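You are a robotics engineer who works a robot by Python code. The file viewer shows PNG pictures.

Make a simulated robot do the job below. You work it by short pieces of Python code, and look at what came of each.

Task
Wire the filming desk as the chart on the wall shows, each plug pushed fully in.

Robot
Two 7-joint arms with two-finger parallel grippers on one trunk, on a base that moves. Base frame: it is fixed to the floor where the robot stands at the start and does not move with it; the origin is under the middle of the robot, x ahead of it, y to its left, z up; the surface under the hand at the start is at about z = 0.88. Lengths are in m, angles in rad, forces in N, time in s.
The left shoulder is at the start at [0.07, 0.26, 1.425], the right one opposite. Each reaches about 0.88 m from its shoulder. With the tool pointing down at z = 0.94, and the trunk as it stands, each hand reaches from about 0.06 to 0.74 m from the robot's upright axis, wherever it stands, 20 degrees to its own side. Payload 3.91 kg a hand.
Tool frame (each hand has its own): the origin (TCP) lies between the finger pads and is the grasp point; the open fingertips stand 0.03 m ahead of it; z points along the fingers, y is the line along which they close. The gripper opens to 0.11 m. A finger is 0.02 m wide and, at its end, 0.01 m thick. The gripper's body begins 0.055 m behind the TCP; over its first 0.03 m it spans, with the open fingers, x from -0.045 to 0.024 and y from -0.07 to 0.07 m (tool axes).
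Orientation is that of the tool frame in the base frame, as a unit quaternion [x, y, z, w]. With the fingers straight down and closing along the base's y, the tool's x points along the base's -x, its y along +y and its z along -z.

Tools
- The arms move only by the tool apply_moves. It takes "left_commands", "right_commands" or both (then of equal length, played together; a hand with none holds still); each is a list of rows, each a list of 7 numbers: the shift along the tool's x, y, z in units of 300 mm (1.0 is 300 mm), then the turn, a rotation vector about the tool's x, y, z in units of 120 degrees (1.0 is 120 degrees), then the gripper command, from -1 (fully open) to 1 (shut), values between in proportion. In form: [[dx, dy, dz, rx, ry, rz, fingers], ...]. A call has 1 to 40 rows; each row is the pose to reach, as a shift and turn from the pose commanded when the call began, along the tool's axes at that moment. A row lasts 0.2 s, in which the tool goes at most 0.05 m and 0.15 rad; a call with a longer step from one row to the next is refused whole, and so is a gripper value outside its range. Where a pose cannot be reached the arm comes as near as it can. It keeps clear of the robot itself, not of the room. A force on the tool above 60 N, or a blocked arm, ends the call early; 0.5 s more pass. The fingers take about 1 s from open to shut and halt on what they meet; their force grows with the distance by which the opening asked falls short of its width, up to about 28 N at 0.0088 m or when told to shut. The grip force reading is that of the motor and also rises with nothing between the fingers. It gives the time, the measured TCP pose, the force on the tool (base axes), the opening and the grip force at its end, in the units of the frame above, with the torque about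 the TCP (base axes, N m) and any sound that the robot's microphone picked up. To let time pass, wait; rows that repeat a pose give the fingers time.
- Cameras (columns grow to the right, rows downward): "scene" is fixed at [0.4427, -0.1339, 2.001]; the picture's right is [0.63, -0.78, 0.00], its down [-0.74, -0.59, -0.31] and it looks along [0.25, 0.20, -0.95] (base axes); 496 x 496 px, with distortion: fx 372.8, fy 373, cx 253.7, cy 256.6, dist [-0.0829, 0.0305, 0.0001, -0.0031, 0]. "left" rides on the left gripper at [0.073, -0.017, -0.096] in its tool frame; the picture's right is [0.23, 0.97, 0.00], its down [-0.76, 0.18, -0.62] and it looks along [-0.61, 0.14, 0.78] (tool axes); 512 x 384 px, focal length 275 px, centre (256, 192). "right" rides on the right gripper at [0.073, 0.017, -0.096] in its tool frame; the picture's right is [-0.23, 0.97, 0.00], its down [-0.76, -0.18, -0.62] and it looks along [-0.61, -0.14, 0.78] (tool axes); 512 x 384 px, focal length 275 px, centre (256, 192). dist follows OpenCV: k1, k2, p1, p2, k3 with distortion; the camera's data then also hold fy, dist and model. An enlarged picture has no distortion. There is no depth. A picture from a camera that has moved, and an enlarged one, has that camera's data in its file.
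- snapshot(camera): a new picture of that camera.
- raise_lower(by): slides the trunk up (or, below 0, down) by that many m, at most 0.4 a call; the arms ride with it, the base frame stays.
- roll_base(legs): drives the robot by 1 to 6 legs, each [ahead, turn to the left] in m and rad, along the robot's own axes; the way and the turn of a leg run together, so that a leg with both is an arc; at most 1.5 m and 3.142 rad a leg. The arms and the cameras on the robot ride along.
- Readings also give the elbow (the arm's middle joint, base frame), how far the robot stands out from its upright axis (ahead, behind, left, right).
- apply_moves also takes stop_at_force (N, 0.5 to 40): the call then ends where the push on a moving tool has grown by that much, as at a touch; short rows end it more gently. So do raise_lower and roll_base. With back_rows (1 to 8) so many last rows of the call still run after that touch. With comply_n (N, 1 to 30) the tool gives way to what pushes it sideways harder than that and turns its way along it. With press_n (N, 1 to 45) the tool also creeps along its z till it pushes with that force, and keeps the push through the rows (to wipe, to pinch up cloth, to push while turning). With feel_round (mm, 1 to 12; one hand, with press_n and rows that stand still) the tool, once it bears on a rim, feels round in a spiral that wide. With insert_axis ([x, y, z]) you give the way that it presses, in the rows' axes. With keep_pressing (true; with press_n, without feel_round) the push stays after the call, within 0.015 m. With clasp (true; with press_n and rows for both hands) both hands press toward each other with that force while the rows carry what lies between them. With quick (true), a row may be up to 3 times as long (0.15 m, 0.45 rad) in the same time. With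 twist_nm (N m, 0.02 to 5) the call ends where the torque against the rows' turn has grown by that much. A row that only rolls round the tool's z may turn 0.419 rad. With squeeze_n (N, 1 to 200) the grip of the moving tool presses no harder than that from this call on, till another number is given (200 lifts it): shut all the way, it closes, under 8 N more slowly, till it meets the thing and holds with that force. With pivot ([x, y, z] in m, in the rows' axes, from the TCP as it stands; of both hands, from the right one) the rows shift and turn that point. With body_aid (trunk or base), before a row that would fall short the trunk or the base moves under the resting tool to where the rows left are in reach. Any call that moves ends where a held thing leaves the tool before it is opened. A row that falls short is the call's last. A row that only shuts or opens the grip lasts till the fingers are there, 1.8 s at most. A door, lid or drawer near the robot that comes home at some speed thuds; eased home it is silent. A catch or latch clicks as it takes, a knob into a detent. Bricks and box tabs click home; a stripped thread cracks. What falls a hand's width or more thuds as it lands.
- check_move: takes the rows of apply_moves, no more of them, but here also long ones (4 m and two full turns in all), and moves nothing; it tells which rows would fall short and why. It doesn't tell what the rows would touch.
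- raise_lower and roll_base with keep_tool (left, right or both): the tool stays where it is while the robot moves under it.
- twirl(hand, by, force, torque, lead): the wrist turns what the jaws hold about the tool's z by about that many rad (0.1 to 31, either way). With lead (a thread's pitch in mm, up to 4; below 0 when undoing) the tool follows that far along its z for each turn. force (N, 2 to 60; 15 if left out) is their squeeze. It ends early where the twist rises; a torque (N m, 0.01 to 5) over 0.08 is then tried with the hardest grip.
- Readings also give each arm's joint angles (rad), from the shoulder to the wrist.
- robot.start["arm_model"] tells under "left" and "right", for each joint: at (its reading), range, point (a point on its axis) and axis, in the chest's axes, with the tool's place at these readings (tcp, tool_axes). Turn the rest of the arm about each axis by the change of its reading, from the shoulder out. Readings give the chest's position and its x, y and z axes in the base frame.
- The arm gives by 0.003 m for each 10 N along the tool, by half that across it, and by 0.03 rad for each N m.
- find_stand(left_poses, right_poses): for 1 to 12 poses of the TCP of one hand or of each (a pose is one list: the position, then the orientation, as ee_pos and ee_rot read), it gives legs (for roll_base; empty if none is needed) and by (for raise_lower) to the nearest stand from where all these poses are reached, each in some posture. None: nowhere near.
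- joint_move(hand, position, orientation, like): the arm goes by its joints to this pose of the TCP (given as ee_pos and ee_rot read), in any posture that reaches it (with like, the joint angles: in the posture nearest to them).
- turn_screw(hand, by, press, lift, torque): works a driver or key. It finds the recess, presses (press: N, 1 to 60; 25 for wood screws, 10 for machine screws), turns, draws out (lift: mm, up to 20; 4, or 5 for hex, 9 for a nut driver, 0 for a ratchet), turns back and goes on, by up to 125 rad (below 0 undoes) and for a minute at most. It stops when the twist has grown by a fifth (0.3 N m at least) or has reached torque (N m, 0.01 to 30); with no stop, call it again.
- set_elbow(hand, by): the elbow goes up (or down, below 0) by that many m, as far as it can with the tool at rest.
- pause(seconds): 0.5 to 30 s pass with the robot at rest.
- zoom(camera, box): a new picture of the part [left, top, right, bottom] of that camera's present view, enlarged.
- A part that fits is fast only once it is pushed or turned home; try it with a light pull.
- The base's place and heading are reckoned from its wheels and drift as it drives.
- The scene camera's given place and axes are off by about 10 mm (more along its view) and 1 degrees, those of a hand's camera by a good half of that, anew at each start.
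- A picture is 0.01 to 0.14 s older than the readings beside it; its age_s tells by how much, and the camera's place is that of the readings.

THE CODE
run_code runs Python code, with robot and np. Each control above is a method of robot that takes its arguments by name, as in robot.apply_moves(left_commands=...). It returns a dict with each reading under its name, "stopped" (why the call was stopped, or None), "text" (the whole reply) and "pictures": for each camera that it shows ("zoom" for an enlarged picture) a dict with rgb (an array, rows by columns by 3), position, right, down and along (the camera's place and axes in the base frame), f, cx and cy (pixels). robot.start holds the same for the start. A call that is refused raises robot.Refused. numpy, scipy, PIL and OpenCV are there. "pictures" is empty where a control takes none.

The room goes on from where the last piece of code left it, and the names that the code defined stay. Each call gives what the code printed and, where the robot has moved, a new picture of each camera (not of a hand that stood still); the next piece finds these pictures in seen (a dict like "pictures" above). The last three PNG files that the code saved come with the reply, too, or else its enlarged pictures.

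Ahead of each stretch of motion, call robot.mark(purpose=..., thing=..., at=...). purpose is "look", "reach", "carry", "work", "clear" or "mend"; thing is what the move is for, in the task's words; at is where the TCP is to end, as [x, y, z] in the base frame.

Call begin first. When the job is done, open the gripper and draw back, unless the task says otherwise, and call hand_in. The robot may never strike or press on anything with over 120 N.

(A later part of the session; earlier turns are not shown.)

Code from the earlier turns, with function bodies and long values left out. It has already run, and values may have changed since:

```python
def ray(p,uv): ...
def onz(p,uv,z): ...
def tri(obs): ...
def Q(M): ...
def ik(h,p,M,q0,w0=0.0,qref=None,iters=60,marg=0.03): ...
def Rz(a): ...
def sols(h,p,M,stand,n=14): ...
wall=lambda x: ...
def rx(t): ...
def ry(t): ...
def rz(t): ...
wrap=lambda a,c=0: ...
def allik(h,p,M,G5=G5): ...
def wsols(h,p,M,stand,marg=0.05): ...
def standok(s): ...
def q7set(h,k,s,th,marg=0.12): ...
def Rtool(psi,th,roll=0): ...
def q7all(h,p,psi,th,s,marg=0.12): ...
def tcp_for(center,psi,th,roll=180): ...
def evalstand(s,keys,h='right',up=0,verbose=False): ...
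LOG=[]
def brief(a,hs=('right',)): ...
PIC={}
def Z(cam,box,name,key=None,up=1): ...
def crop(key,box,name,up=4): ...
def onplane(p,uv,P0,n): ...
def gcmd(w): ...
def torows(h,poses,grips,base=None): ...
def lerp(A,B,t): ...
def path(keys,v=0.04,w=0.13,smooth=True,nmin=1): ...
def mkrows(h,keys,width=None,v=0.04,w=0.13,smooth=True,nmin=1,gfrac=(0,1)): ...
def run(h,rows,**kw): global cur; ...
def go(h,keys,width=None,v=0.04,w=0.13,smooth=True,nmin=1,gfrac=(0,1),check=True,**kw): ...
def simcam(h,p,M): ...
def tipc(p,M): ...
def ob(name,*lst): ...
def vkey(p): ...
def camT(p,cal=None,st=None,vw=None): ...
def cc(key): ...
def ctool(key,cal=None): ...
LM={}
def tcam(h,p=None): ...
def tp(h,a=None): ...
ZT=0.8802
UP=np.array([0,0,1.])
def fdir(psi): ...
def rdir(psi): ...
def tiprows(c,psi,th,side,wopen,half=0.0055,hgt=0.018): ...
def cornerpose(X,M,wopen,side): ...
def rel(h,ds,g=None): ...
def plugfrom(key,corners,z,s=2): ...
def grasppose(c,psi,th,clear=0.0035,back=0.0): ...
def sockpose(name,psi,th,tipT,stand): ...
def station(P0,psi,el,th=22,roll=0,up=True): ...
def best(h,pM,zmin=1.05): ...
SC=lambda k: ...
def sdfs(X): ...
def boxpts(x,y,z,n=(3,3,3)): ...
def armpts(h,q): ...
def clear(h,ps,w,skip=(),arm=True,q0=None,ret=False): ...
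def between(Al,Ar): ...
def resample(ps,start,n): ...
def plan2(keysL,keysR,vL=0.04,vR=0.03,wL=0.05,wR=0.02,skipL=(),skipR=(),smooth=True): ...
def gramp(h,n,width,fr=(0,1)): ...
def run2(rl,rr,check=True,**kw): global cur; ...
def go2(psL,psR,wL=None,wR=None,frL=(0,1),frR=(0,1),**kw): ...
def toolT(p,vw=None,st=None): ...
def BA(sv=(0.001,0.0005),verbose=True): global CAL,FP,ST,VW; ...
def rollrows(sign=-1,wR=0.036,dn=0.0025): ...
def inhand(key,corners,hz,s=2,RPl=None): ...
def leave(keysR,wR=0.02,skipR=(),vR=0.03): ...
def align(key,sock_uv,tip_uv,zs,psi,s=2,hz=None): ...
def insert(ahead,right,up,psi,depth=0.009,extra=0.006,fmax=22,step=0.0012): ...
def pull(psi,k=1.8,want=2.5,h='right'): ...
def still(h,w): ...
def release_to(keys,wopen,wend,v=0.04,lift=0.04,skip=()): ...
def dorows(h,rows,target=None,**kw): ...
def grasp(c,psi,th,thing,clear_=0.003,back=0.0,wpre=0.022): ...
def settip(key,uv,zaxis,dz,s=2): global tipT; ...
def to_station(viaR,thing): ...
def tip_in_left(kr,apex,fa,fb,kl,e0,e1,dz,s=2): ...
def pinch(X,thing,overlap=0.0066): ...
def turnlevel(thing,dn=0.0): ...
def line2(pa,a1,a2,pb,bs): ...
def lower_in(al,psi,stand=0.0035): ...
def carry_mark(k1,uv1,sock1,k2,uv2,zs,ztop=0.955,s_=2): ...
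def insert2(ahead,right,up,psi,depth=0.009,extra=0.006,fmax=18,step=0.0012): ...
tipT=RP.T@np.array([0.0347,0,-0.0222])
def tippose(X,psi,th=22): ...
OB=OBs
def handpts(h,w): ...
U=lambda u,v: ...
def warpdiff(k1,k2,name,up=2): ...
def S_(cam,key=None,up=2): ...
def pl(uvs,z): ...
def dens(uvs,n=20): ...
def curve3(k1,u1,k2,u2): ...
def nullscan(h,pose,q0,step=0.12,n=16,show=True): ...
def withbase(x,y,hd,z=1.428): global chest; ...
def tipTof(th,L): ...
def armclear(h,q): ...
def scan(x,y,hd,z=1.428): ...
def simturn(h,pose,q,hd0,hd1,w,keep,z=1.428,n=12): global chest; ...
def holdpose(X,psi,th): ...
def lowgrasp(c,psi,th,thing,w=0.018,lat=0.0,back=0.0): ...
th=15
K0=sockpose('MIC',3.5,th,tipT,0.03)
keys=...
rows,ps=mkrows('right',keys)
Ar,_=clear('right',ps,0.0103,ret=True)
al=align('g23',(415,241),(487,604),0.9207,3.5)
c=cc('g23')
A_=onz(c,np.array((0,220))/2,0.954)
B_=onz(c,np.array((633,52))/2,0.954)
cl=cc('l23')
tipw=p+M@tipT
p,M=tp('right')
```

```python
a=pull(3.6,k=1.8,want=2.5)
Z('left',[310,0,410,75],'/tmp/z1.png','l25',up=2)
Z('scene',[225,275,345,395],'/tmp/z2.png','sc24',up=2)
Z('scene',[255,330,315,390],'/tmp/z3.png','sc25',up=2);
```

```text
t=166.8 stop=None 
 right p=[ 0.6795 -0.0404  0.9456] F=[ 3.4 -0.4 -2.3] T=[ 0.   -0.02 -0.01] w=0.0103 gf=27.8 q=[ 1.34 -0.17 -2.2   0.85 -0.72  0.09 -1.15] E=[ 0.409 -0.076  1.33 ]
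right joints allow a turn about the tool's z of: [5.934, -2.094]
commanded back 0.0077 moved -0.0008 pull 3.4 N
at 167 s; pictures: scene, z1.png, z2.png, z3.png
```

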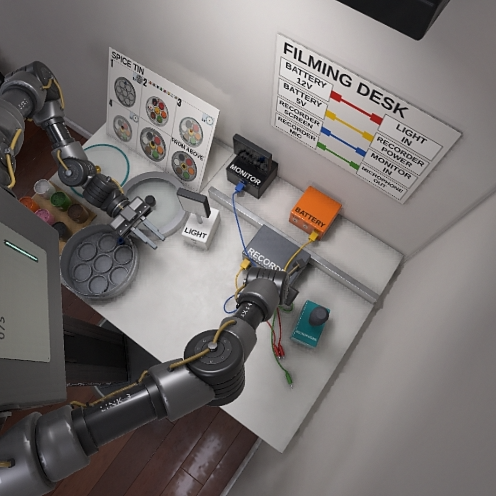

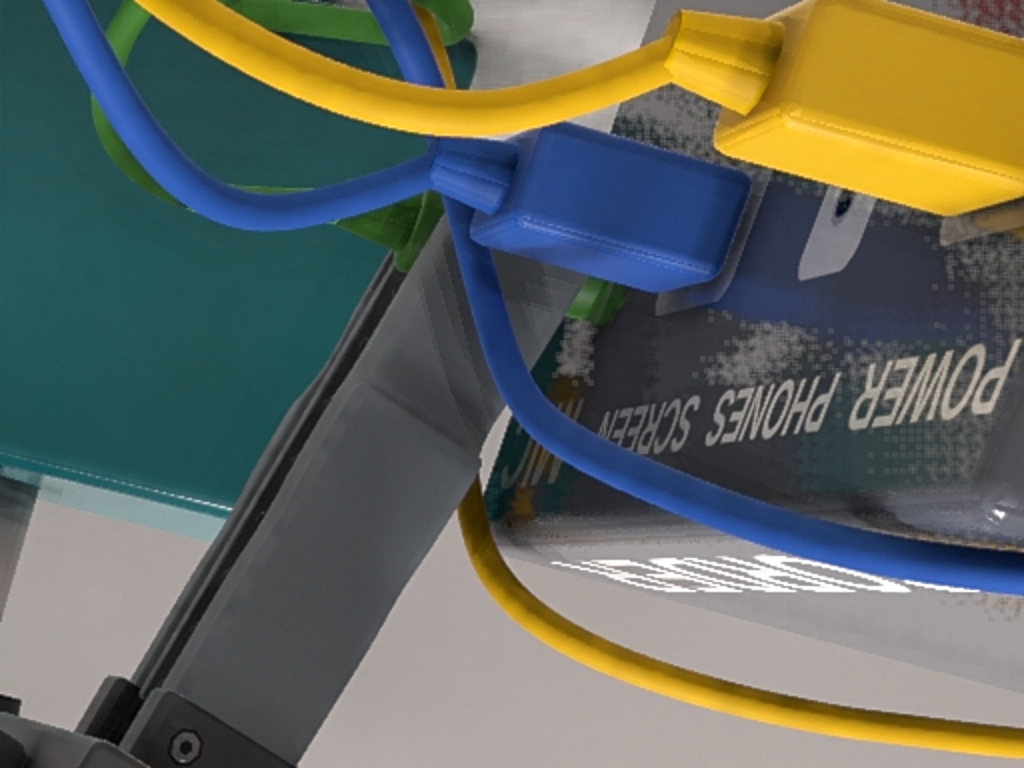

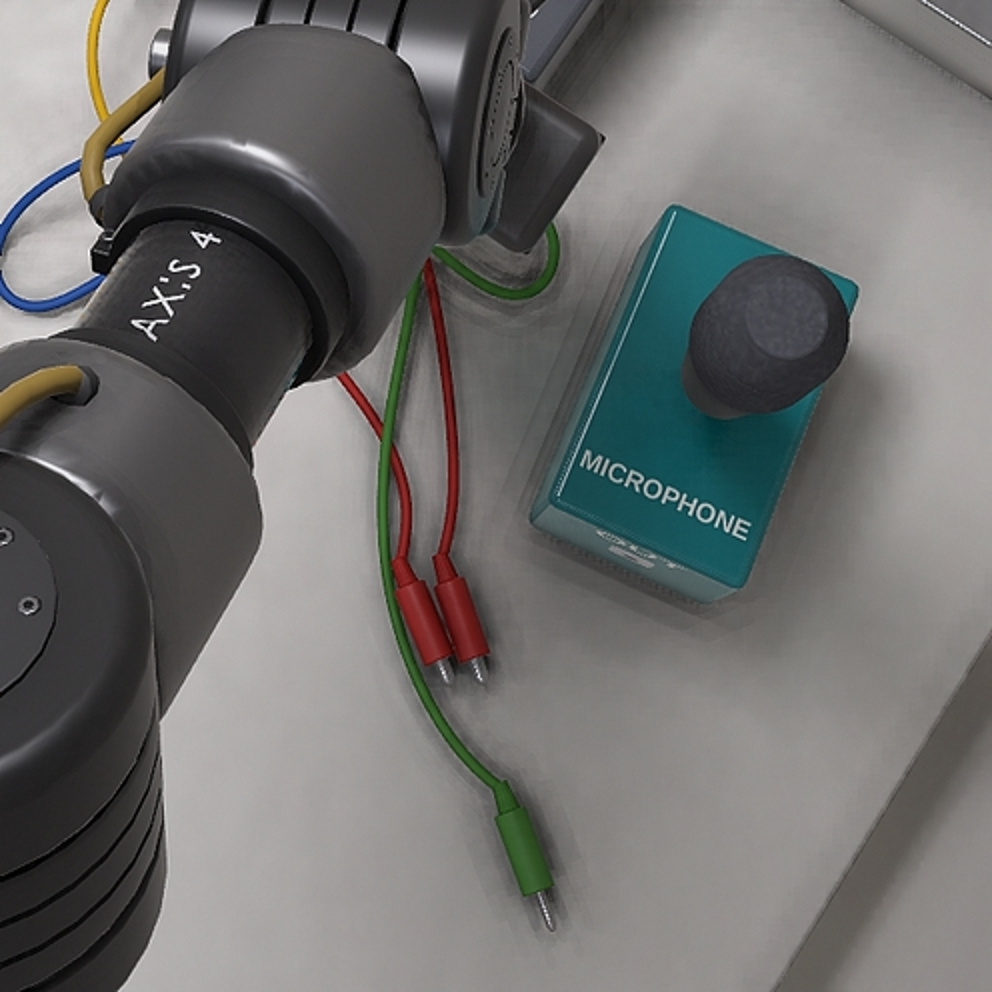

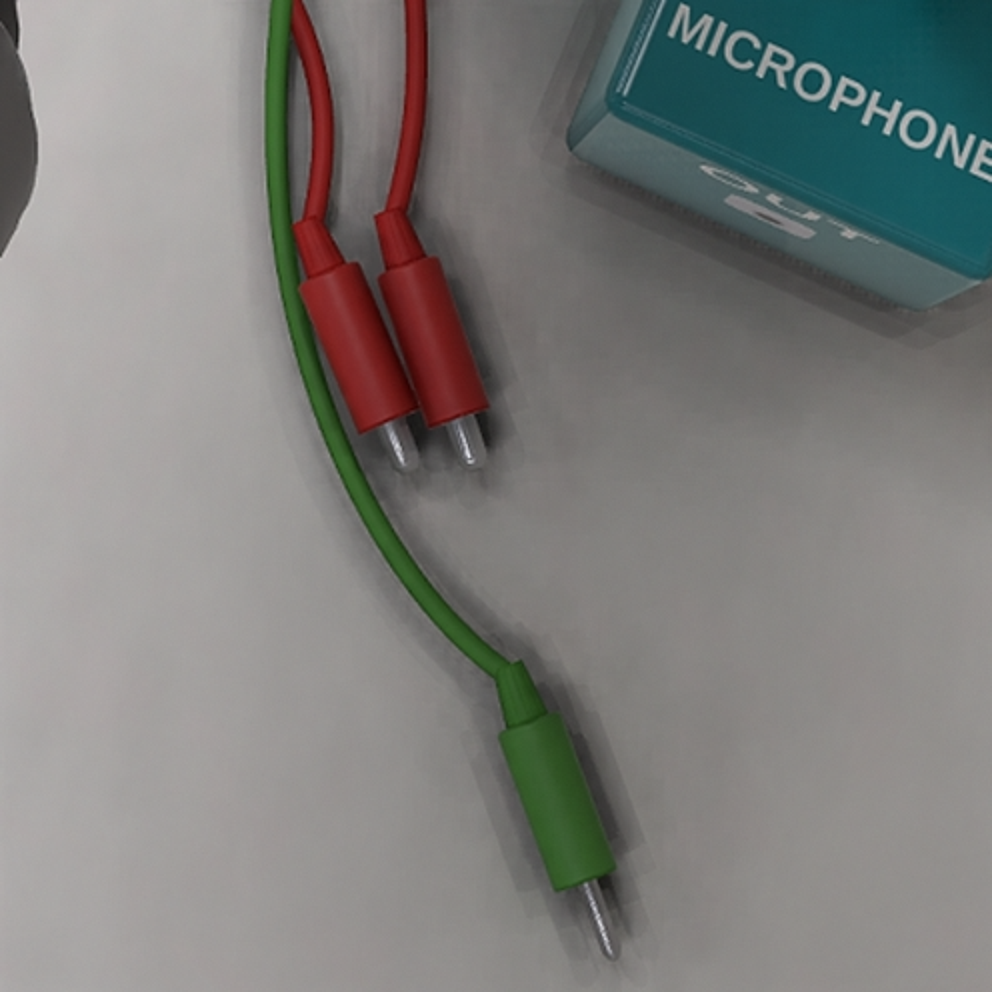

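```python
c=cc('sc25');W=lambda u,z=0.0058:onz(c,np.array(u)/2,ZT+z)
c1,ps1=plugfrom('sc25',[(487,409),(428,427),(378,277),(438,257)],ZT+0.0058)
c2,ps2_=plugfrom('sc25',[(418,408),(359,433),(299,287),(359,263)],ZT+0.0058)
cg1,psg1=plugfrom('sc25',[(615,871),(557,890),(499,733),(561,713)],ZT+0.0058)
s1=np.array([W(u,0.004) for u in[(397,205),(409,130),(416,30)]]);s2=np.array([W(u,0.004) for u in[(313,215),(322,140),(315,60),(297,10)]]);print(s1,s2)
OFF=np.array([-0.0015,-0.005,0])
mid=(s1[1]+s2[1])/2+OFF;psS=-143
cS=mid-0.011*rdir(psS);print(mid,cS)
PreS=grasppose(cS,psS,3,clear=0.03)
p,M=tp('right')
keys=[(np.array([0.61,-0.06,1.0]),Rtool(-45,12,180)),(np.array([0.57,-0.11,0.99]),Rtool(-115,6,180)),PreS]
rows,ps=release_to(keys,0.02,0.012,lift=0.05)
_,q=clear('right',ps,0.02,ret=True)
G1=grasppose(c1+OFF,ps1,22,clear=0.0)
clear('right',path([PreS,grasppose(cS,psS,3,clear=0),G1]),0.02,q0=q)
```

```text
centre [ 0.5502 -0.1499  0.886 ] len 0.02728579491653054 wid 0.010962587181740953 psi -123.87169996094947
centre [ 0.5413 -0.1402  0.886 ] len 0.02701431040811751 wid 0.011366745722293334 psi -119.43478334546097
centre [ 0.5022 -0.2139  0.886 ] len 0.027489737003027776 wid 0.010607513405663115 psi -122.2965788833249
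[[ 0.5654 -0.1305  0.8842]
 [ 0.5772 -0.1242  0.8842]
 [ 0.5921 -0.1144  0.8842]] [[ 0.5546 -0.1198  0.8842]
 [ 0.566  -0.113   0.8842]
 [ 0.5764 -0.1034  0.8842]
 [ 0.5814 -0.0954  0.8842]]
[ 0.5701 -0.1236  0.8842] [ 0.5767 -0.1324  0.8842]
right clear mm: caps -2(r22,p74) mic -2(r22,p17) rec 6(r0,p33) stem 11(r22,p57) table 30(r22,p1) | ikerr 0.0000 q [ 1.2  -0.   -1.67  0.69 -1.26 -0.2   0.91] E [ 0.371 -0.116  1.29 ]
left clear mm: tin 36(r0,p164) lid 51(r0,p164) head 70(r0,p73) table 91(r0,p164) light 93(r0,p55) | ikerr 0.0000 q [-0.01  1.16 -1.33  2.21  0.51  0.13  0.43] E [0.639 0.736 1.251]
between arms mm [266. 264. 262. 257. 253. 250. 249. 250. 252. 258. 266. 276. 287. 299. 308. 310. 310. 311. 312. 315. 320. 327. 330.]
right clear mm: caps -2(r22,p74) mic -2(r22,p17) rec 6(r0,p33) stem 11(r22,p57) table 30(r22,p1) | ikerr 0.0000 q [ 1.2  -0.   -1.67  0.69 -1.26 -0.2   0.91] E [ 0.371 -0.116  1.29 ]
right clear mm: mic -2(r1,p17) caps -2(r0,p74) table -1(r2,p31) stem 11(r0,p57) rec 85(r5,p56) | ikerr 0.0001 q [ 1.13 -0.27 -2.    0.26 -1.28 -0.17  0.56] E [ 0.408 -0.02   1.267]
at 167 s; pictures: none, as the robot has not moved
```

```python
LM['OUT']=np.array([0.5975,-0.1868,0.9207]);psO=15
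OB['mic']=('b',0.6525,-0.172,0.056,0.035,15,0.88,0.955)
OB['stem']=('c',0.654,-0.1715,0.006,0.95,1.0);OB['caps']=('c',0.654,-0.1715,0.021,1.04,1.112);OB['neck']=('c',0.654,-0.1715,0.015,0.985,1.04)
for th in(22,26):
    G=grasppose(cg1+OFF,psg1,th,clear=0.0);Pre=(G[0]+UP*0.028,G[1]);tT=tipTof(th,0.0275)
    keys=[(np.array([0.59,-0.07,1.0]),Rtool(-45,18,180)),(np.array([0.53,-0.16,0.99]),Rtool(-105,th,180)),Pre]
    p,M=tp('right');up1=(p-M[:,2]*0.03+UP*0.02,M)
    _,q=clear('right',path([(p,M),up1]+keys+[G]),0.02,ret=True)
    K=[sockpose('OUT',psO,th,tT,s) for s in(0.02,-0.0135)]
    ps=path([G,(G[0]+UP*0.055,G[1]),(np.array([0.49,-0.2,0.975]),Rtool(-50,th,180)),(K[0][0]+UP*0.006-fdir(psO)*0.02,K[0][1]),K[0],K[1]])
    Ar,q=clear('right',ps,0.0103,q0=q,ret=True)
    for thl,psl in((45,-68),(38,-68),(32,-68)):
        HM=holdpose(np.array([0.654,-0.1715,0.955])+0.04*fdir(15)-0.015*rdir(15),psl,thl)
        keysL=[(np.array([0.555,0.2,1.12]),Rtool(-85,75,60)),(np.array([0.61,0.03,1.12]),Rtool(-75,55,140)),(HM[0]+UP*0.03,HM[1]),HM]
        psL=path([tp('left')]+keysL);Al,ql=clear('left',psL,0.0,ret=True,skip=('mic',));between(Al[-1:],Ar[-1:])
```

```text
right clear mm: table -0(r19,p1) mic 9(r19,p57) rec 9(r0,p33) caps 30(r19,p179) neck 42(r18,p56) | ikerr 0.0001 q [ 1.18  0.03 -1.91  0.7  -1.28 -0.31  0.63] E [ 0.359 -0.124  1.278]
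right clear mm: mic 6(r21,p35) caps 10(r21,p164) wall 16(r16,p173) table 20(r0,p1) neck 34(r21,p164) | ikerr 0.0001 q [ 1.4   0.3  -2.27  1.19 -0.42  0.09 -1.51] E [ 0.3   -0.214  1.35 ]
left clear mm: head 14(r11,p164) neck 14(r25,p55) stem 23(r25,p55) caps 28(r23,p55) rec 35(r25,p57) | ikerr 0.0001 q [ 1.08  0.09 -1.66  1.1  -0.36 -0.6  -1.51] E [0.677 0.271 1.25 ]
between arms mm [60.]
left clear mm: neck 13(r25,p55) head 14(r11,p164) stem 22(r25,p55) caps 22(r25,p161) tin 41(r0,p164) | ikerr 0.0001 q [ 1.13  0.03 -1.63  1.   -0.56 -0.53 -1.43] E [0.668 0.249 1.267]
between arms mm [53.]
left clear mm: neck 12(r25,p55) head 14(r10,p164) caps 14(r25,p161) stem 21(r25,p55) tin 41(r0,p164) | ikerr 0.0001 q [ 1.17 -0.04 -1.61  0.87 -0.71 -0.45 -1.39] E [0.654 0.226 1.281]
between arms mm [46.]
right clear mm: table -0(r19,p1) mic 6(r19,p57) rec 9(r0,p33) caps 23(r19,p179) neck 39(r18,p56) | ikerr 0.0001 q [ 1.17 -0.04 -1.97  0.61 -1.3  -0.31  0.64] E [ 0.372 -0.103  1.274]
right clear mm: mic 6(r21,p7) wall 14(r16,p173) table 20(r0,p1) caps 21(r21,p164) neck 40(r0,p56) | ikerr 0.0001 q [ 1.42  0.32 -2.36  1.23 -0.28  0.07 -1.47] E [ 0.293 -0.22   1.354]
left clear mm: head 14(r11,p164) neck 14(r25,p55) stem 23(r25,p55) caps 28(r23,p55) rec 35(r25,p57) | ikerr 0.0001 q [ 1.08  0.09 -1.66  1.1  -0.36 -0.6  -1.51] E [0.677 0.271 1.25 ]
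between arms mm [66.]
left clear mm: neck 13(r25,p55) head 14(r11,p164) stem 22(r25,p55) caps 22(r25,p161) tin 41(r0,p164) | ikerr 0.0001 q [ 1.13  0.03 -1.63  1.   -0.56 -0.53 -1.43] E [0.668 0.249 1.267]
between arms mm [58.]
left clear mm: neck 12(r25,p55) head 14(r10,p164) caps 14(r25,p161) stem 21(r25,p55) tin 41(r0,p164) | ikerr 0.0001 q [ 1.17 -0.04 -1.61  0.87 -0.71 -0.45 -1.39] E [0.654 0.226 1.281]
between arms mm [52.]
at 167 s; pictures: none, as the robot has not moved
```

```python
th=24;psG=-115
G=grasppose(cg1+OFF,psG,th,clear=0.0);Pre=(G[0]+UP*0.028,G[1])
keys=[(np.array([0.58,-0.07,1.0]),Rtool(-45,18,180)),(np.array([0.515,-0.16,0.99]),Rtool(-100,th,180)),Pre]
rows,ps=release_to(keys,0.021,0.022,lift=0.05)
_,q=clear('right',ps[6:],0.022,ret=True);clear('right',path([Pre,G]),0.022,q0=q)
robot.mark(purpose="reach",thing="second green plug",at=G[0].tolist())
a=dorows('right',rows,Pre)
Z('right',[180,70,340,190],'/tmp/z1.png','g30',up=2)
Z('scene',[225,255,345,375],'/tmp/z2.png','sc26',up=2);
```

```text
right clear mm: rec 6(r0,p33) mic 19(r19,p57) table 28(r19,p1) caps 34(r7,p164) neck 49(r19,p56) | ikerr 0.0001 q [ 1.24  0.09 -1.92  0.91 -1.33 -0.38  0.66] E [ 0.352 -0.146  1.299]
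left clear mm: tin 36(r0,p164) lid 51(r0,p164) head 70(r0,p73) table 91(r0,p164) light 93(r0,p55) | ikerr 0.0000 q [-0.01  1.16 -1.33  2.21  0.51  0.13  0.43] E [0.639 0.736 1.251]
between arms mm [266. 264. 262. 258. 254. 252. 251. 251. 253. 259. 269. 281. 293. 299. 305. 313. 322. 336. 356. 367.]
right clear mm: mic 19(r13,p57) table 28(r13,p1) caps 34(r1,p164) neck 49(r13,p56) stem 58(r13,p56) | ikerr 0.0001 q [ 1.24  0.09 -1.9   0.91 -1.34 -0.4   0.65] E [ 0.351 -0.146  1.297]
right clear mm: table -0(r1,p1) mic 10(r1,p57) caps 36(r1,p179) neck 49(r0,p56) stem 58(r0,p56) | ikerr 0.0000 q [ 1.19  0.05 -1.93  0.79 -1.27 -0.38  0.59] E [ 0.354 -0.131  1.279]
t=172.0 stop=None 
 right p=[ 0.5045 -0.207   0.9418] F=[ 0.3 -0.3  0.3] T=[ 0.02  0.02 -0.02] w=0.0213 gf=0.1 q=[ 1.31  0.06 -2.12  0.97 -1.25 -0.22  0.77] E=[ 0.364 -0.143  1.321]
right joints allow a turn about the tool's z of: [2.443, -4.014]
 err mm [-1.637   0.5645  2.2805] rot [-0.0017  0.0046 -0.0018]
at 172 s; pictures: scene, right, z1.png, z2.png
```

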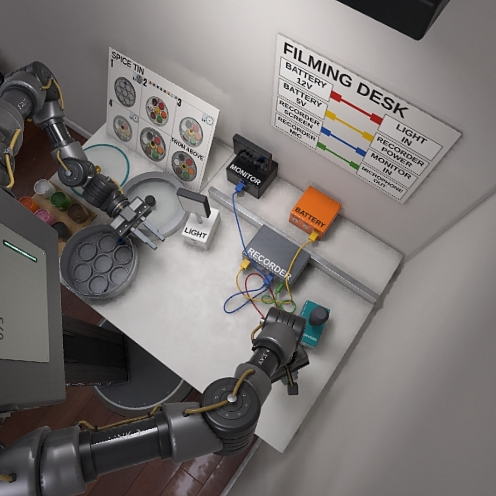

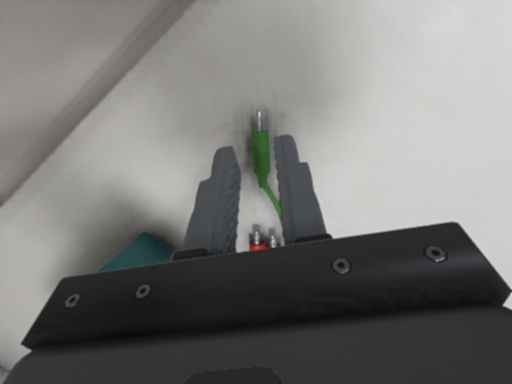

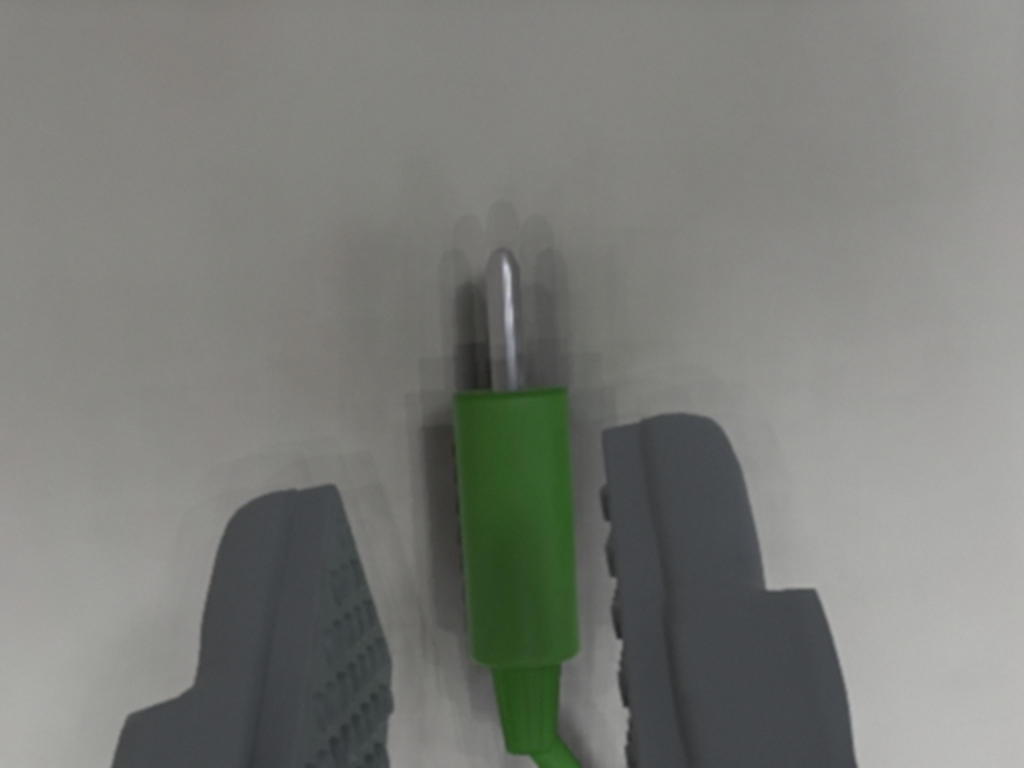

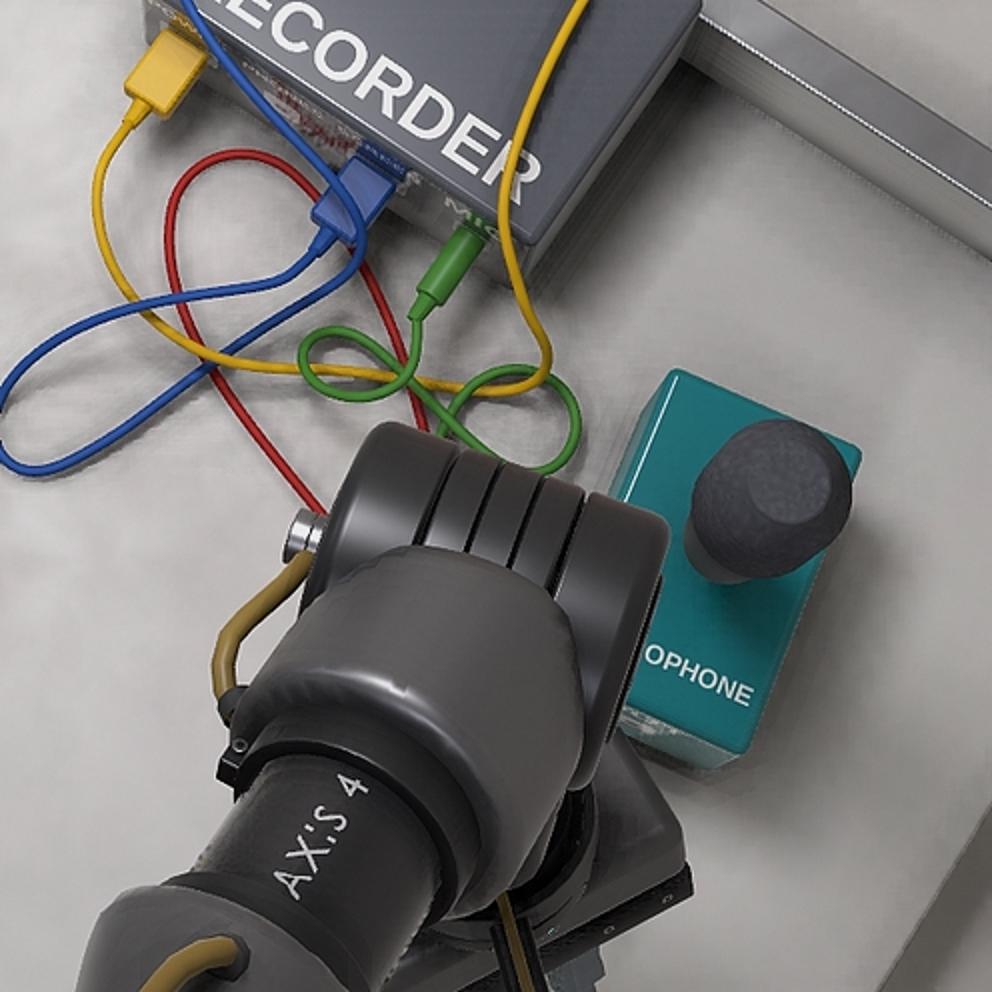

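```python
cg,pg=plugfrom('g30',[(455,396),(568,391),(579,652),(472,658)],ZT+0.0058)
def lowgrasp(c,psi,th,thing,w=0.018,lat=0.0,back=0.0,deep=-0.0016):
    G=grasppose(np.array(c)+lat*rdir(psi),psi,th,clear=0.0,back=back)
    robot.mark(purpose="reach",thing=thing,at=G[0].tolist())
    p,M=tp('right');h=p[2]-G[0][2]
    ps=[lerp((np.r_[p[:2],G[0][2]+h*0.72],M),(G[0]+UP*h*0.72,G[1]),0.7)]+[(G[0]+UP*z,G[1]) for z in(h*0.45,h*0.22,0.0025,0.0008,-0.0005,deep)]
    rows=torows('right',ps,[gcmd(w)]*len(ps))
    a=dorows('right',rows,G,stop_at_force=3.5);return a,G
a,G=lowgrasp(cg,-116,24,'second green plug',w=0.0215)
p,M=tp('right');print('height over nominal contact mm',1000*(p[2]-G[0][2]))
if abs(p[2]-G[0][2])<0.003:
    up_=0.0005 if a['right_contact_force'][2]>1.5 else 0.0
    a=run('right',rel('right',[UP*up_])+rel('right',[UP*up_],g=1.0))
Z('right',[190,70,340,183],'/tmp/z1.png','g31',up=2);
```

```text
centre [ 0.4993 -0.2171  0.886 ] len 0.027016637808073275 wid 0.011503023320163076 psi -123.31787425955156
t=174.6 stop=stopped in row 7 (right hand): the force on the tool changed by as much as was asked; the commanded pose now lies on the row's line, as far along as the tool got 
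 right p=[ 0.5041 -0.2058  0.9102] F=[ 0.9 -0.2 -0.1] T=[ 0.02 -0.02  0.04] w=0.0213 gf=0.1 q=[ 1.25  0.02 -2.14  0.84 -1.2  -0.21  0.72] E=[ 0.364 -0.124  1.296]
right joints allow a turn about the tool's z of: [5.76, -3.84] |stopped in row 7 (right hand): the force on the tool changed by as much as was asked; the commanded pose now lies on the row's line, as far along as the tool got
 err mm [-0.7637  0.12   -0.6754] rot [ 0.0028 -0.0035 -0.0018]
height over nominal contact mm -0.6754324131897915
t=175.8 stop=None 
 right p=[ 0.5054 -0.2059  0.9123] F=[-0.6 -1.1  2.2] T=[0.02 0.01 0.02] w=0.0108 gf=28.3 q=[ 1.25  0.02 -2.14  0.84 -1.2  -0.21  0.72] E=[ 0.364 -0.124  1.296]
right joints allow a turn about the tool's z of: [5.76, -3.84]
at 176 s; pictures: scene, right, z1.png
```

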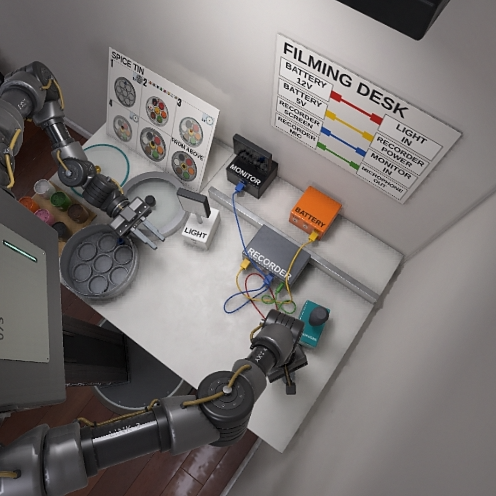

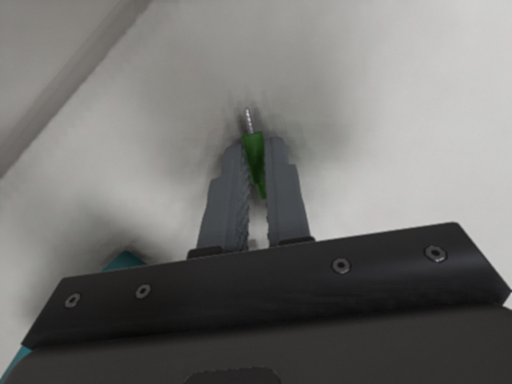

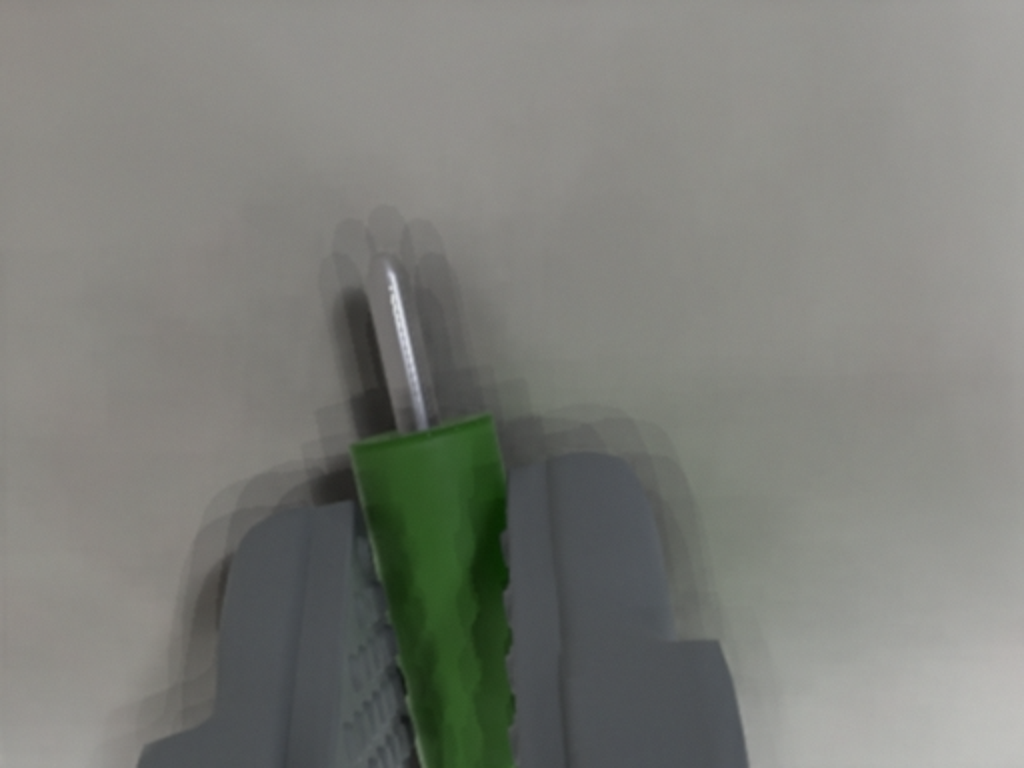

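```python
settip('g31',(384,254),ZT+0.0058,0.0)
p,M=tp('right');print(p,[l['right_ee_pos'] for l in LOG[-2:]],tcam('right',PIC['g31'])[0])
th=24
K0=sockpose('OUT',psO,th,tipT,0.02)
keysR=[(p+np.array([-0.012,0.0,0.05]),M),(np.array([0.505,-0.195,0.985]),Rtool(-60,th,180)),(K0[0]+UP*0.03-fdir(psO)*0.008,Rtool(5,th,180)),K0]
HMc=np.array([0.654,-0.1715,0.955])+0.04*fdir(15)-0.015*rdir(15)
HM=holdpose(HMc,-68,44);HovM=(HM[0]+UP*0.02,HM[1])
keysL=[(np.array([0.535,0.19,1.12]),Rtool(-85,75,25)),(np.array([0.59,0.05,1.16]),Rtool(-75,58,110)),(np.array([0.655,-0.06,1.08]),Rtool(-68,46,172)),HovM]
psL,psR=plan2(keysL,keysR,vL=0.045,vR=0.03,wL=0.01,wR=0.0108);print(len(psL))
c_=robot.check_move(left_commands=torows('left',psL,gramp('left',len(psL),0.004)),right_commands=torows('right',psR,gramp('right',len(psR),None)));print(c_['text'])
```

```text
tip in plug frame [ 0.039   0.0003 -0.0265] tilt 23.909290602966568
[ 0.5054 -0.2058  0.9125] [[0.5041, -0.2058, 0.9102], [0.5054, -0.2059, 0.9123]] [ 0.5053 -0.2057  0.9126]
right clear mm: table 12(r0,p31) mic 12(r0,p57) wall 28(r21,p173) caps 47(r0,p179) neck 51(r0,p56) | ikerr 0.0000 q [ 1.5   0.32 -2.53  1.31 -0.17  0.07 -1.38] E [ 0.292 -0.224  1.377]
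left clear mm: neck 10(r25,p55) stem 19(r25,p55) mic 20(r25,p1) caps 25(r24,p55) head 45(r9,p164) | ikerr 0.0001 q [ 1.23  0.07 -1.86  1.15 -0.42 -0.55 -1.25] E [0.686 0.253 1.295]
between arms mm [335. 302. 266. 233. 216. 203. 192. 183. 175. 169. 163. 159. 156. 154. 154. 155. 158. 148. 140. 136. 133. 131. 132. 111.  86.  75.]
26
every row is in reach
at 176 s; pictures: scene
```

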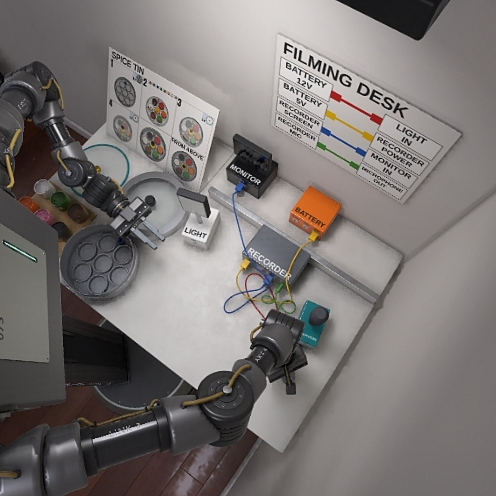

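```python
for k,L_,R_,th_ in(('g22',(344,446),(490,410),15),('g31',(351,444),(493,415),24)):
    c=ctool(k);o,d1=ray(c,np.array(L_)/2);_,d2=ray(c,np.array(R_)/2);d1/=np.linalg.norm(d1);d2/=np.linalg.norm(d2);dm=(d1+d2);dm/=np.linalg.norm(dm)
    dist=0.00575/np.sin(np.arccos(d1@d2)/2);print(k,'by size',Rtool(0,th_,180)@(o+dm*dist),'by plane',Rtool(0,th_,180)@(o+dm*(-o[1]/dm[1])))
robot.mark(purpose="carry",thing="green plug to MICROPHONE OUT",at=K0[0].tolist())
a=go2(psL,psR,wL=0.004,frL=(0,0.7))
Z('right',[160,10,340,145],'/tmp/z1.png','g32',up=2)
S_('left');
```

```text
g22 by size [ 0.0224 -0.0004 -0.0229] by plane [ 0.0218  0.     -0.0263]
g31 by size [ 0.0253 -0.0001 -0.0246] by plane [ 0.0253  0.     -0.0257]
t=182.1 stop=None 
 left p=[ 0.6799 -0.1271  1.0007] F=[-0.1  0.5 -0.1] T=[-0.02  0.04 -0.05] w=0.0046 gf=0.0 q=[ 1.23  0.07 -1.86  1.14 -0.41 -0.54 -1.25] E=[0.685 0.258 1.293]
 right p=[ 0.5383 -0.2018  0.9464] F=[-0.8  0.4 -0.4] T=[-0.01  0.03 -0.02] w=0.0108 gf=27.7 q=[ 1.37  0.44 -2.18  1.3  -0.44  0.01 -1.61] E=[ 0.258 -0.241  1.344]
left joints allow a turn about the tool's z of: [2.443, -3.665] |right joints allow a turn about the tool's z of: [6.283, -1.571] chest z 1.43
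left err mm [-1.0056 -0.0222 -2.0722] rot [ 0.0001  0.0048 -0.002 ]
right err mm [-1.9106  0.0028 -1.2334] rot [-0.0038  0.0015  0.0009]
at 182 s; pictures: scene, right, left, z1.png, s_left.png
```

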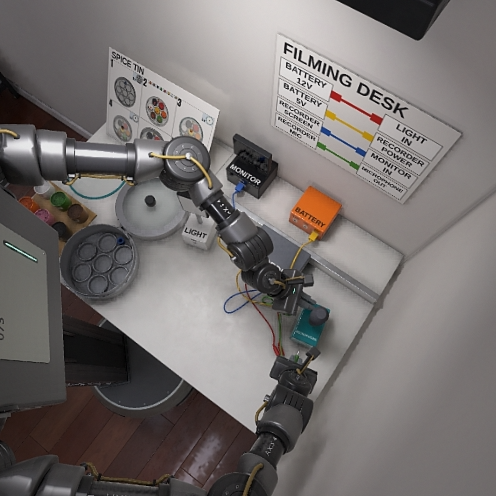

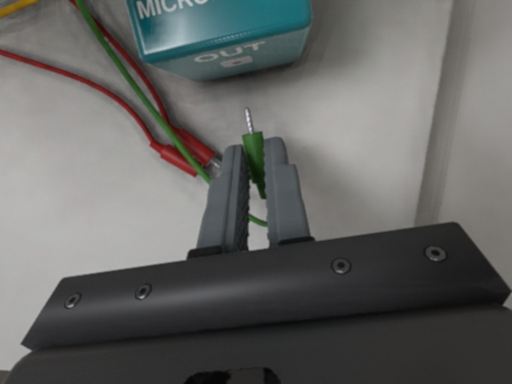

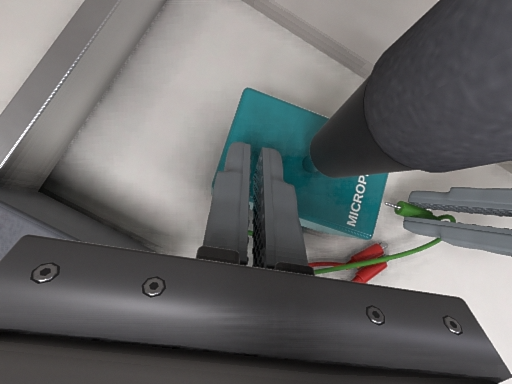

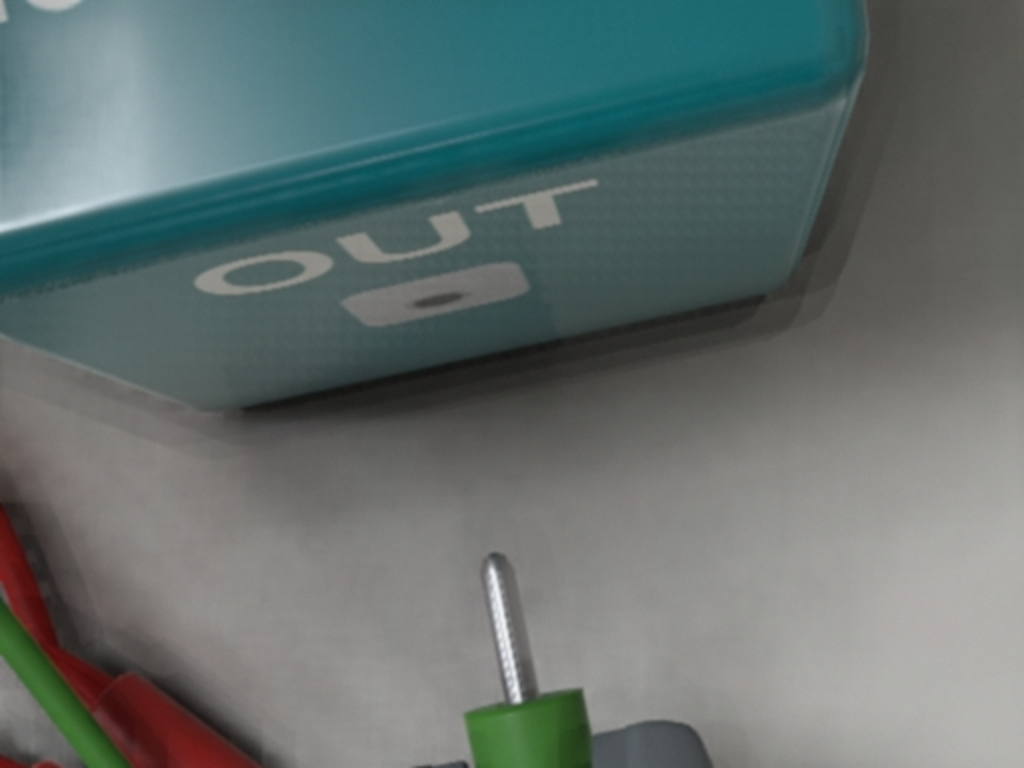

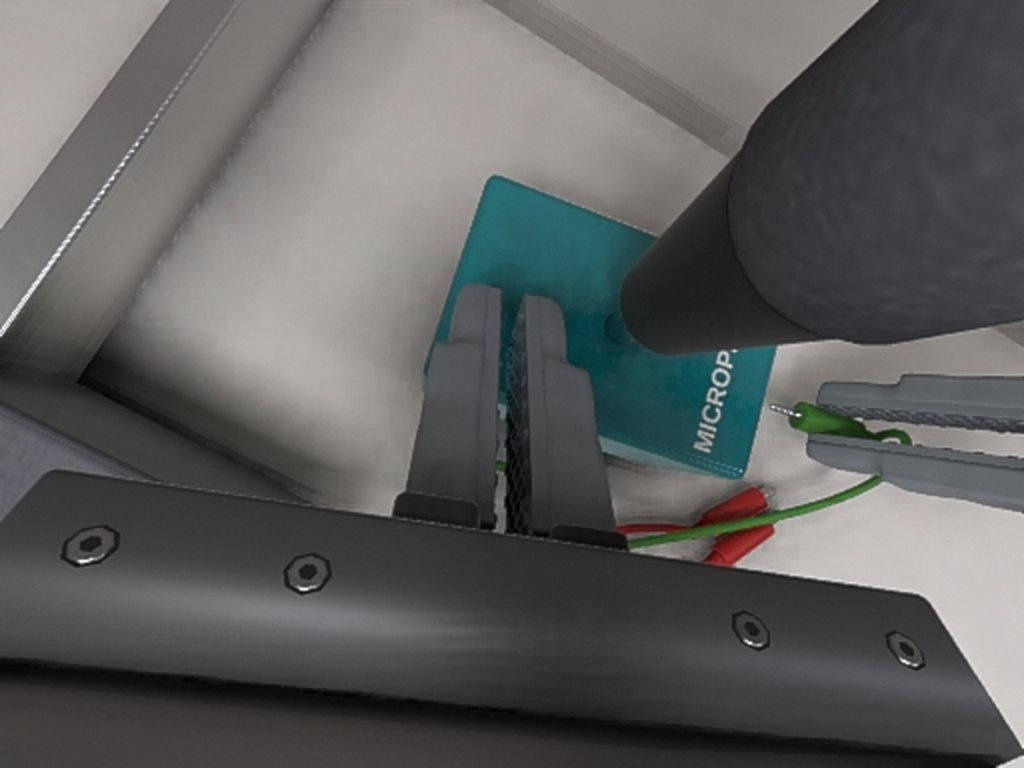

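```python
c=cc('s_left');cor=[onz(c,np.array(u)/2,0.954) for u in[(493,176),(745,478),(425,375),(618,328)]];print(np.round(cor,4))
p,M=tp('left');tipL=p+0.03*M[:,2];print('finger tip',tipL,'from stem: ahead %.4f right %.4f'%((tipL-cor[3])@fdir(15),(tipL-cor[3])@rdir(15)),'to rear %.4f'%((cor[0]-tipL)@fdir(15)))
h=p[2]-HM[0][2];print(h)
robot.mark(purpose="work",thing="steady the microphone",at=HM[0].tolist())
a=run('left',rel('left',[-UP*h*0.45,-UP*h*0.8,-UP*h]))
a=run('left',rel('left',[np.zeros(3)]*6),press_n=15,keep_pressing=True,insert_axis=list(map(float,M.T@-UP)))
Z('right',[160,10,340,145],'/tmp/z1.png','g33',up=2)
Z('left',[360,170,460,245],'/tmp/z2.png','l33',up=2);
```

```text
[[ 0.7155 -0.1921  0.954 ]
 [ 0.5926 -0.1537  0.954 ]
 [ 0.6991 -0.126   0.954 ]
 [ 0.655  -0.1726  0.954 ]]
finger tip [ 0.6876 -0.1467  0.9796] from stem: ahead 0.0382 right -0.0166 to rear 0.0152
0.017927817463037066
t=183.6 stop=None 
 left p=[ 0.6804 -0.1263  0.9848] F=[-0.8  0.5 -0.8] T=[-0.01  0.03 -0.04] w=0.0046 gf=0.1 q=[ 1.2   0.05 -1.87  1.1  -0.38 -0.52 -1.27] E=[0.677 0.252 1.286]
left joints allow a turn about the tool's z of: [2.269, -3.491]
t=185.0 stop=None 
 left p=[ 0.6802 -0.1256  0.983 ] F=[ 1.2  2.8 15.1] T=[-0.06 -0.14  0.05] w=0.0046 gf=0.3 q=[ 1.19  0.05 -1.88  1.08 -0.35 -0.52 -1.28] E=[0.675 0.253 1.28 ]
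left joints allow a turn about the tool's z of: [2.269, -3.491]
at 185 s; pictures: scene, left, z1.png, z2.png
```

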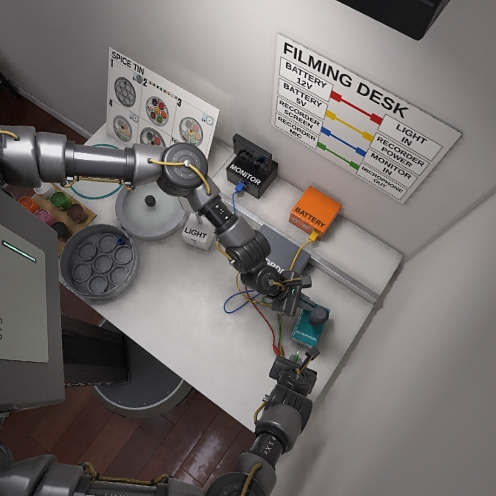

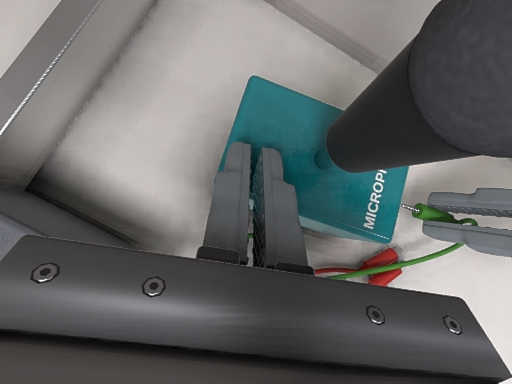

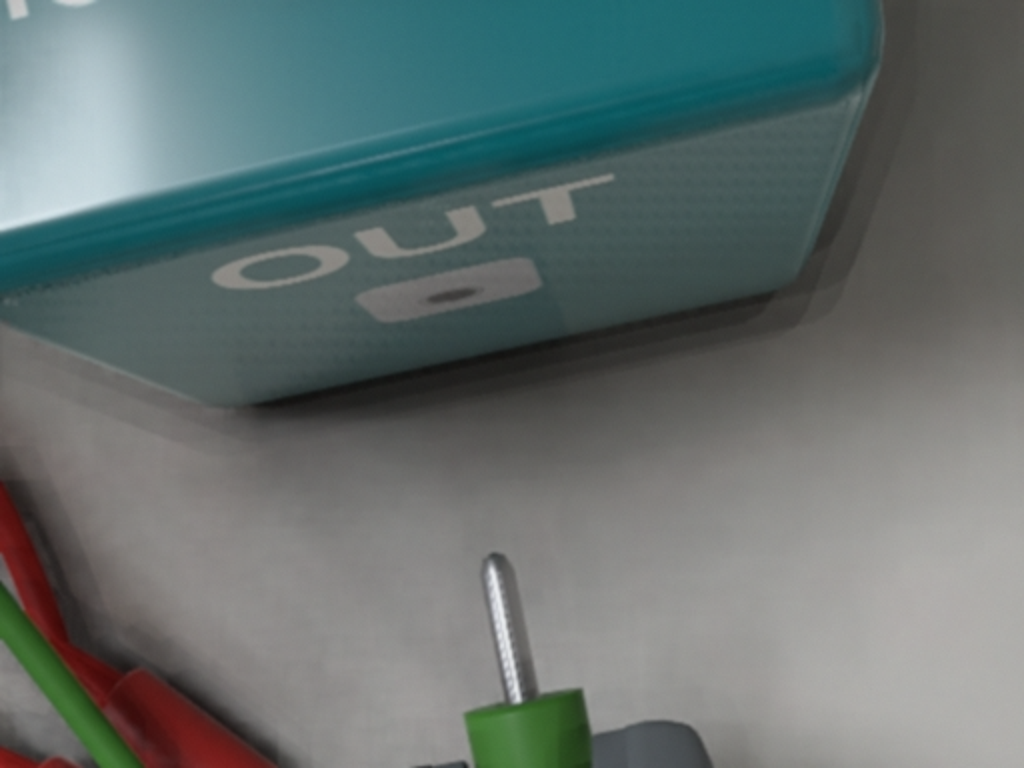

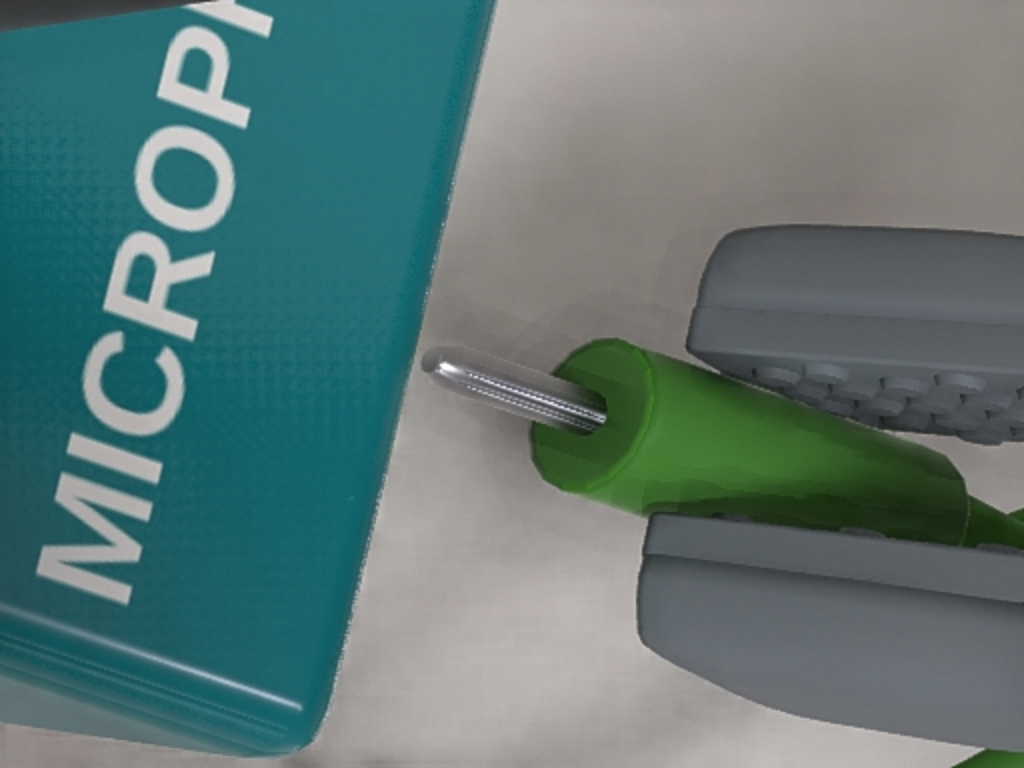

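```python
al=align('g33',(450,295),(496,553),0.9207,15)
c=cc('g33');A_=onz(c,np.array((240,406))/2,ZT+0.001);B_=onz(c,np.array((785,288))/2,ZT+0.001);print('heading',np.degrees(np.arctan2(*(A_-B_)[1::-1]))-90)
A_=onz(c,np.array((213,281))/2,0.937);B_=onz(c,np.array((0,231))/2,0.954);C_=onz(c,np.array((500,108))/2,0.954);print(np.degrees(np.arctan2(*(B_-C_)[1::-1]))-90)
print('tip tri',tri([(c,np.array((496,553))/2),(cc('l33'),np.array((423,361))/2)]))
print('front tri',tri([(c,np.array((524,702))/2),(cc('l33'),np.array((587,415))/2)]))
Z('right',[120,0,220,75],'/tmp/z1.png','g34',up=2);
```

```text
socket [ 0.598  -0.1873  0.9207] tip [ 0.576  -0.1927  0.921 ] model tip [ 0.5759 -0.1921  0.921 ] | ahead 0.0226 right 0.0005 up(cam) -0.0003 up(avg) -0.0003
 axis [0.9651 0.2599 0.0326] roll -0.004714019339863134
heading 14.071629637525703
14.512316844979907
tip tri (array([ 0.576 , -0.1926,  0.9199]), array([0., 0.]))
front tri (array([ 0.5625, -0.1961,  0.9199]), array([0.0002, 0.0002]))
at 185 s; pictures: z1.png
```

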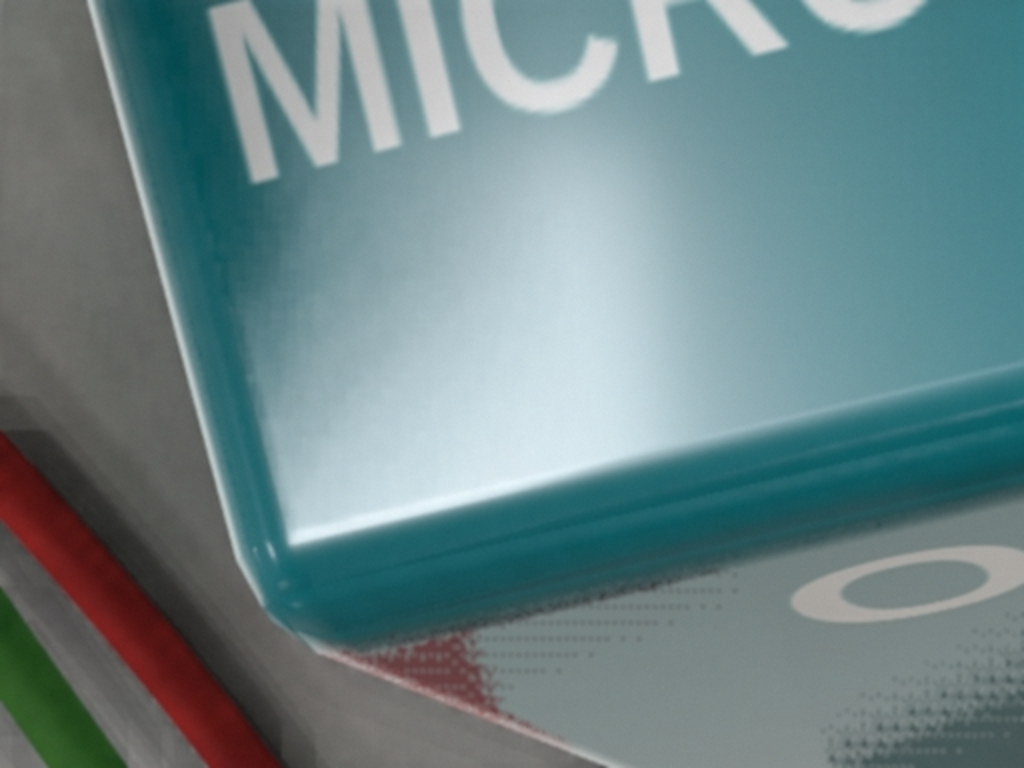

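```python
for u,v in(((253,186),(128,605)),((207,8),(36,573)),((788,46),(211,277))):print(tri([(cc('g34'),np.array(u)/2),(cc('l33'),np.array(v)/2)]))
```

```text
(array([ 0.6066, -0.1542,  0.9547]), array([0., 0.]))
(array([ 0.6125, -0.1528,  0.9547]), array([0., 0.]))
(array([ 0.6117, -0.1746,  0.9542]), array([0.0007, 0.0007]))
at 185 s; pictures: none, as the robot has not moved
```

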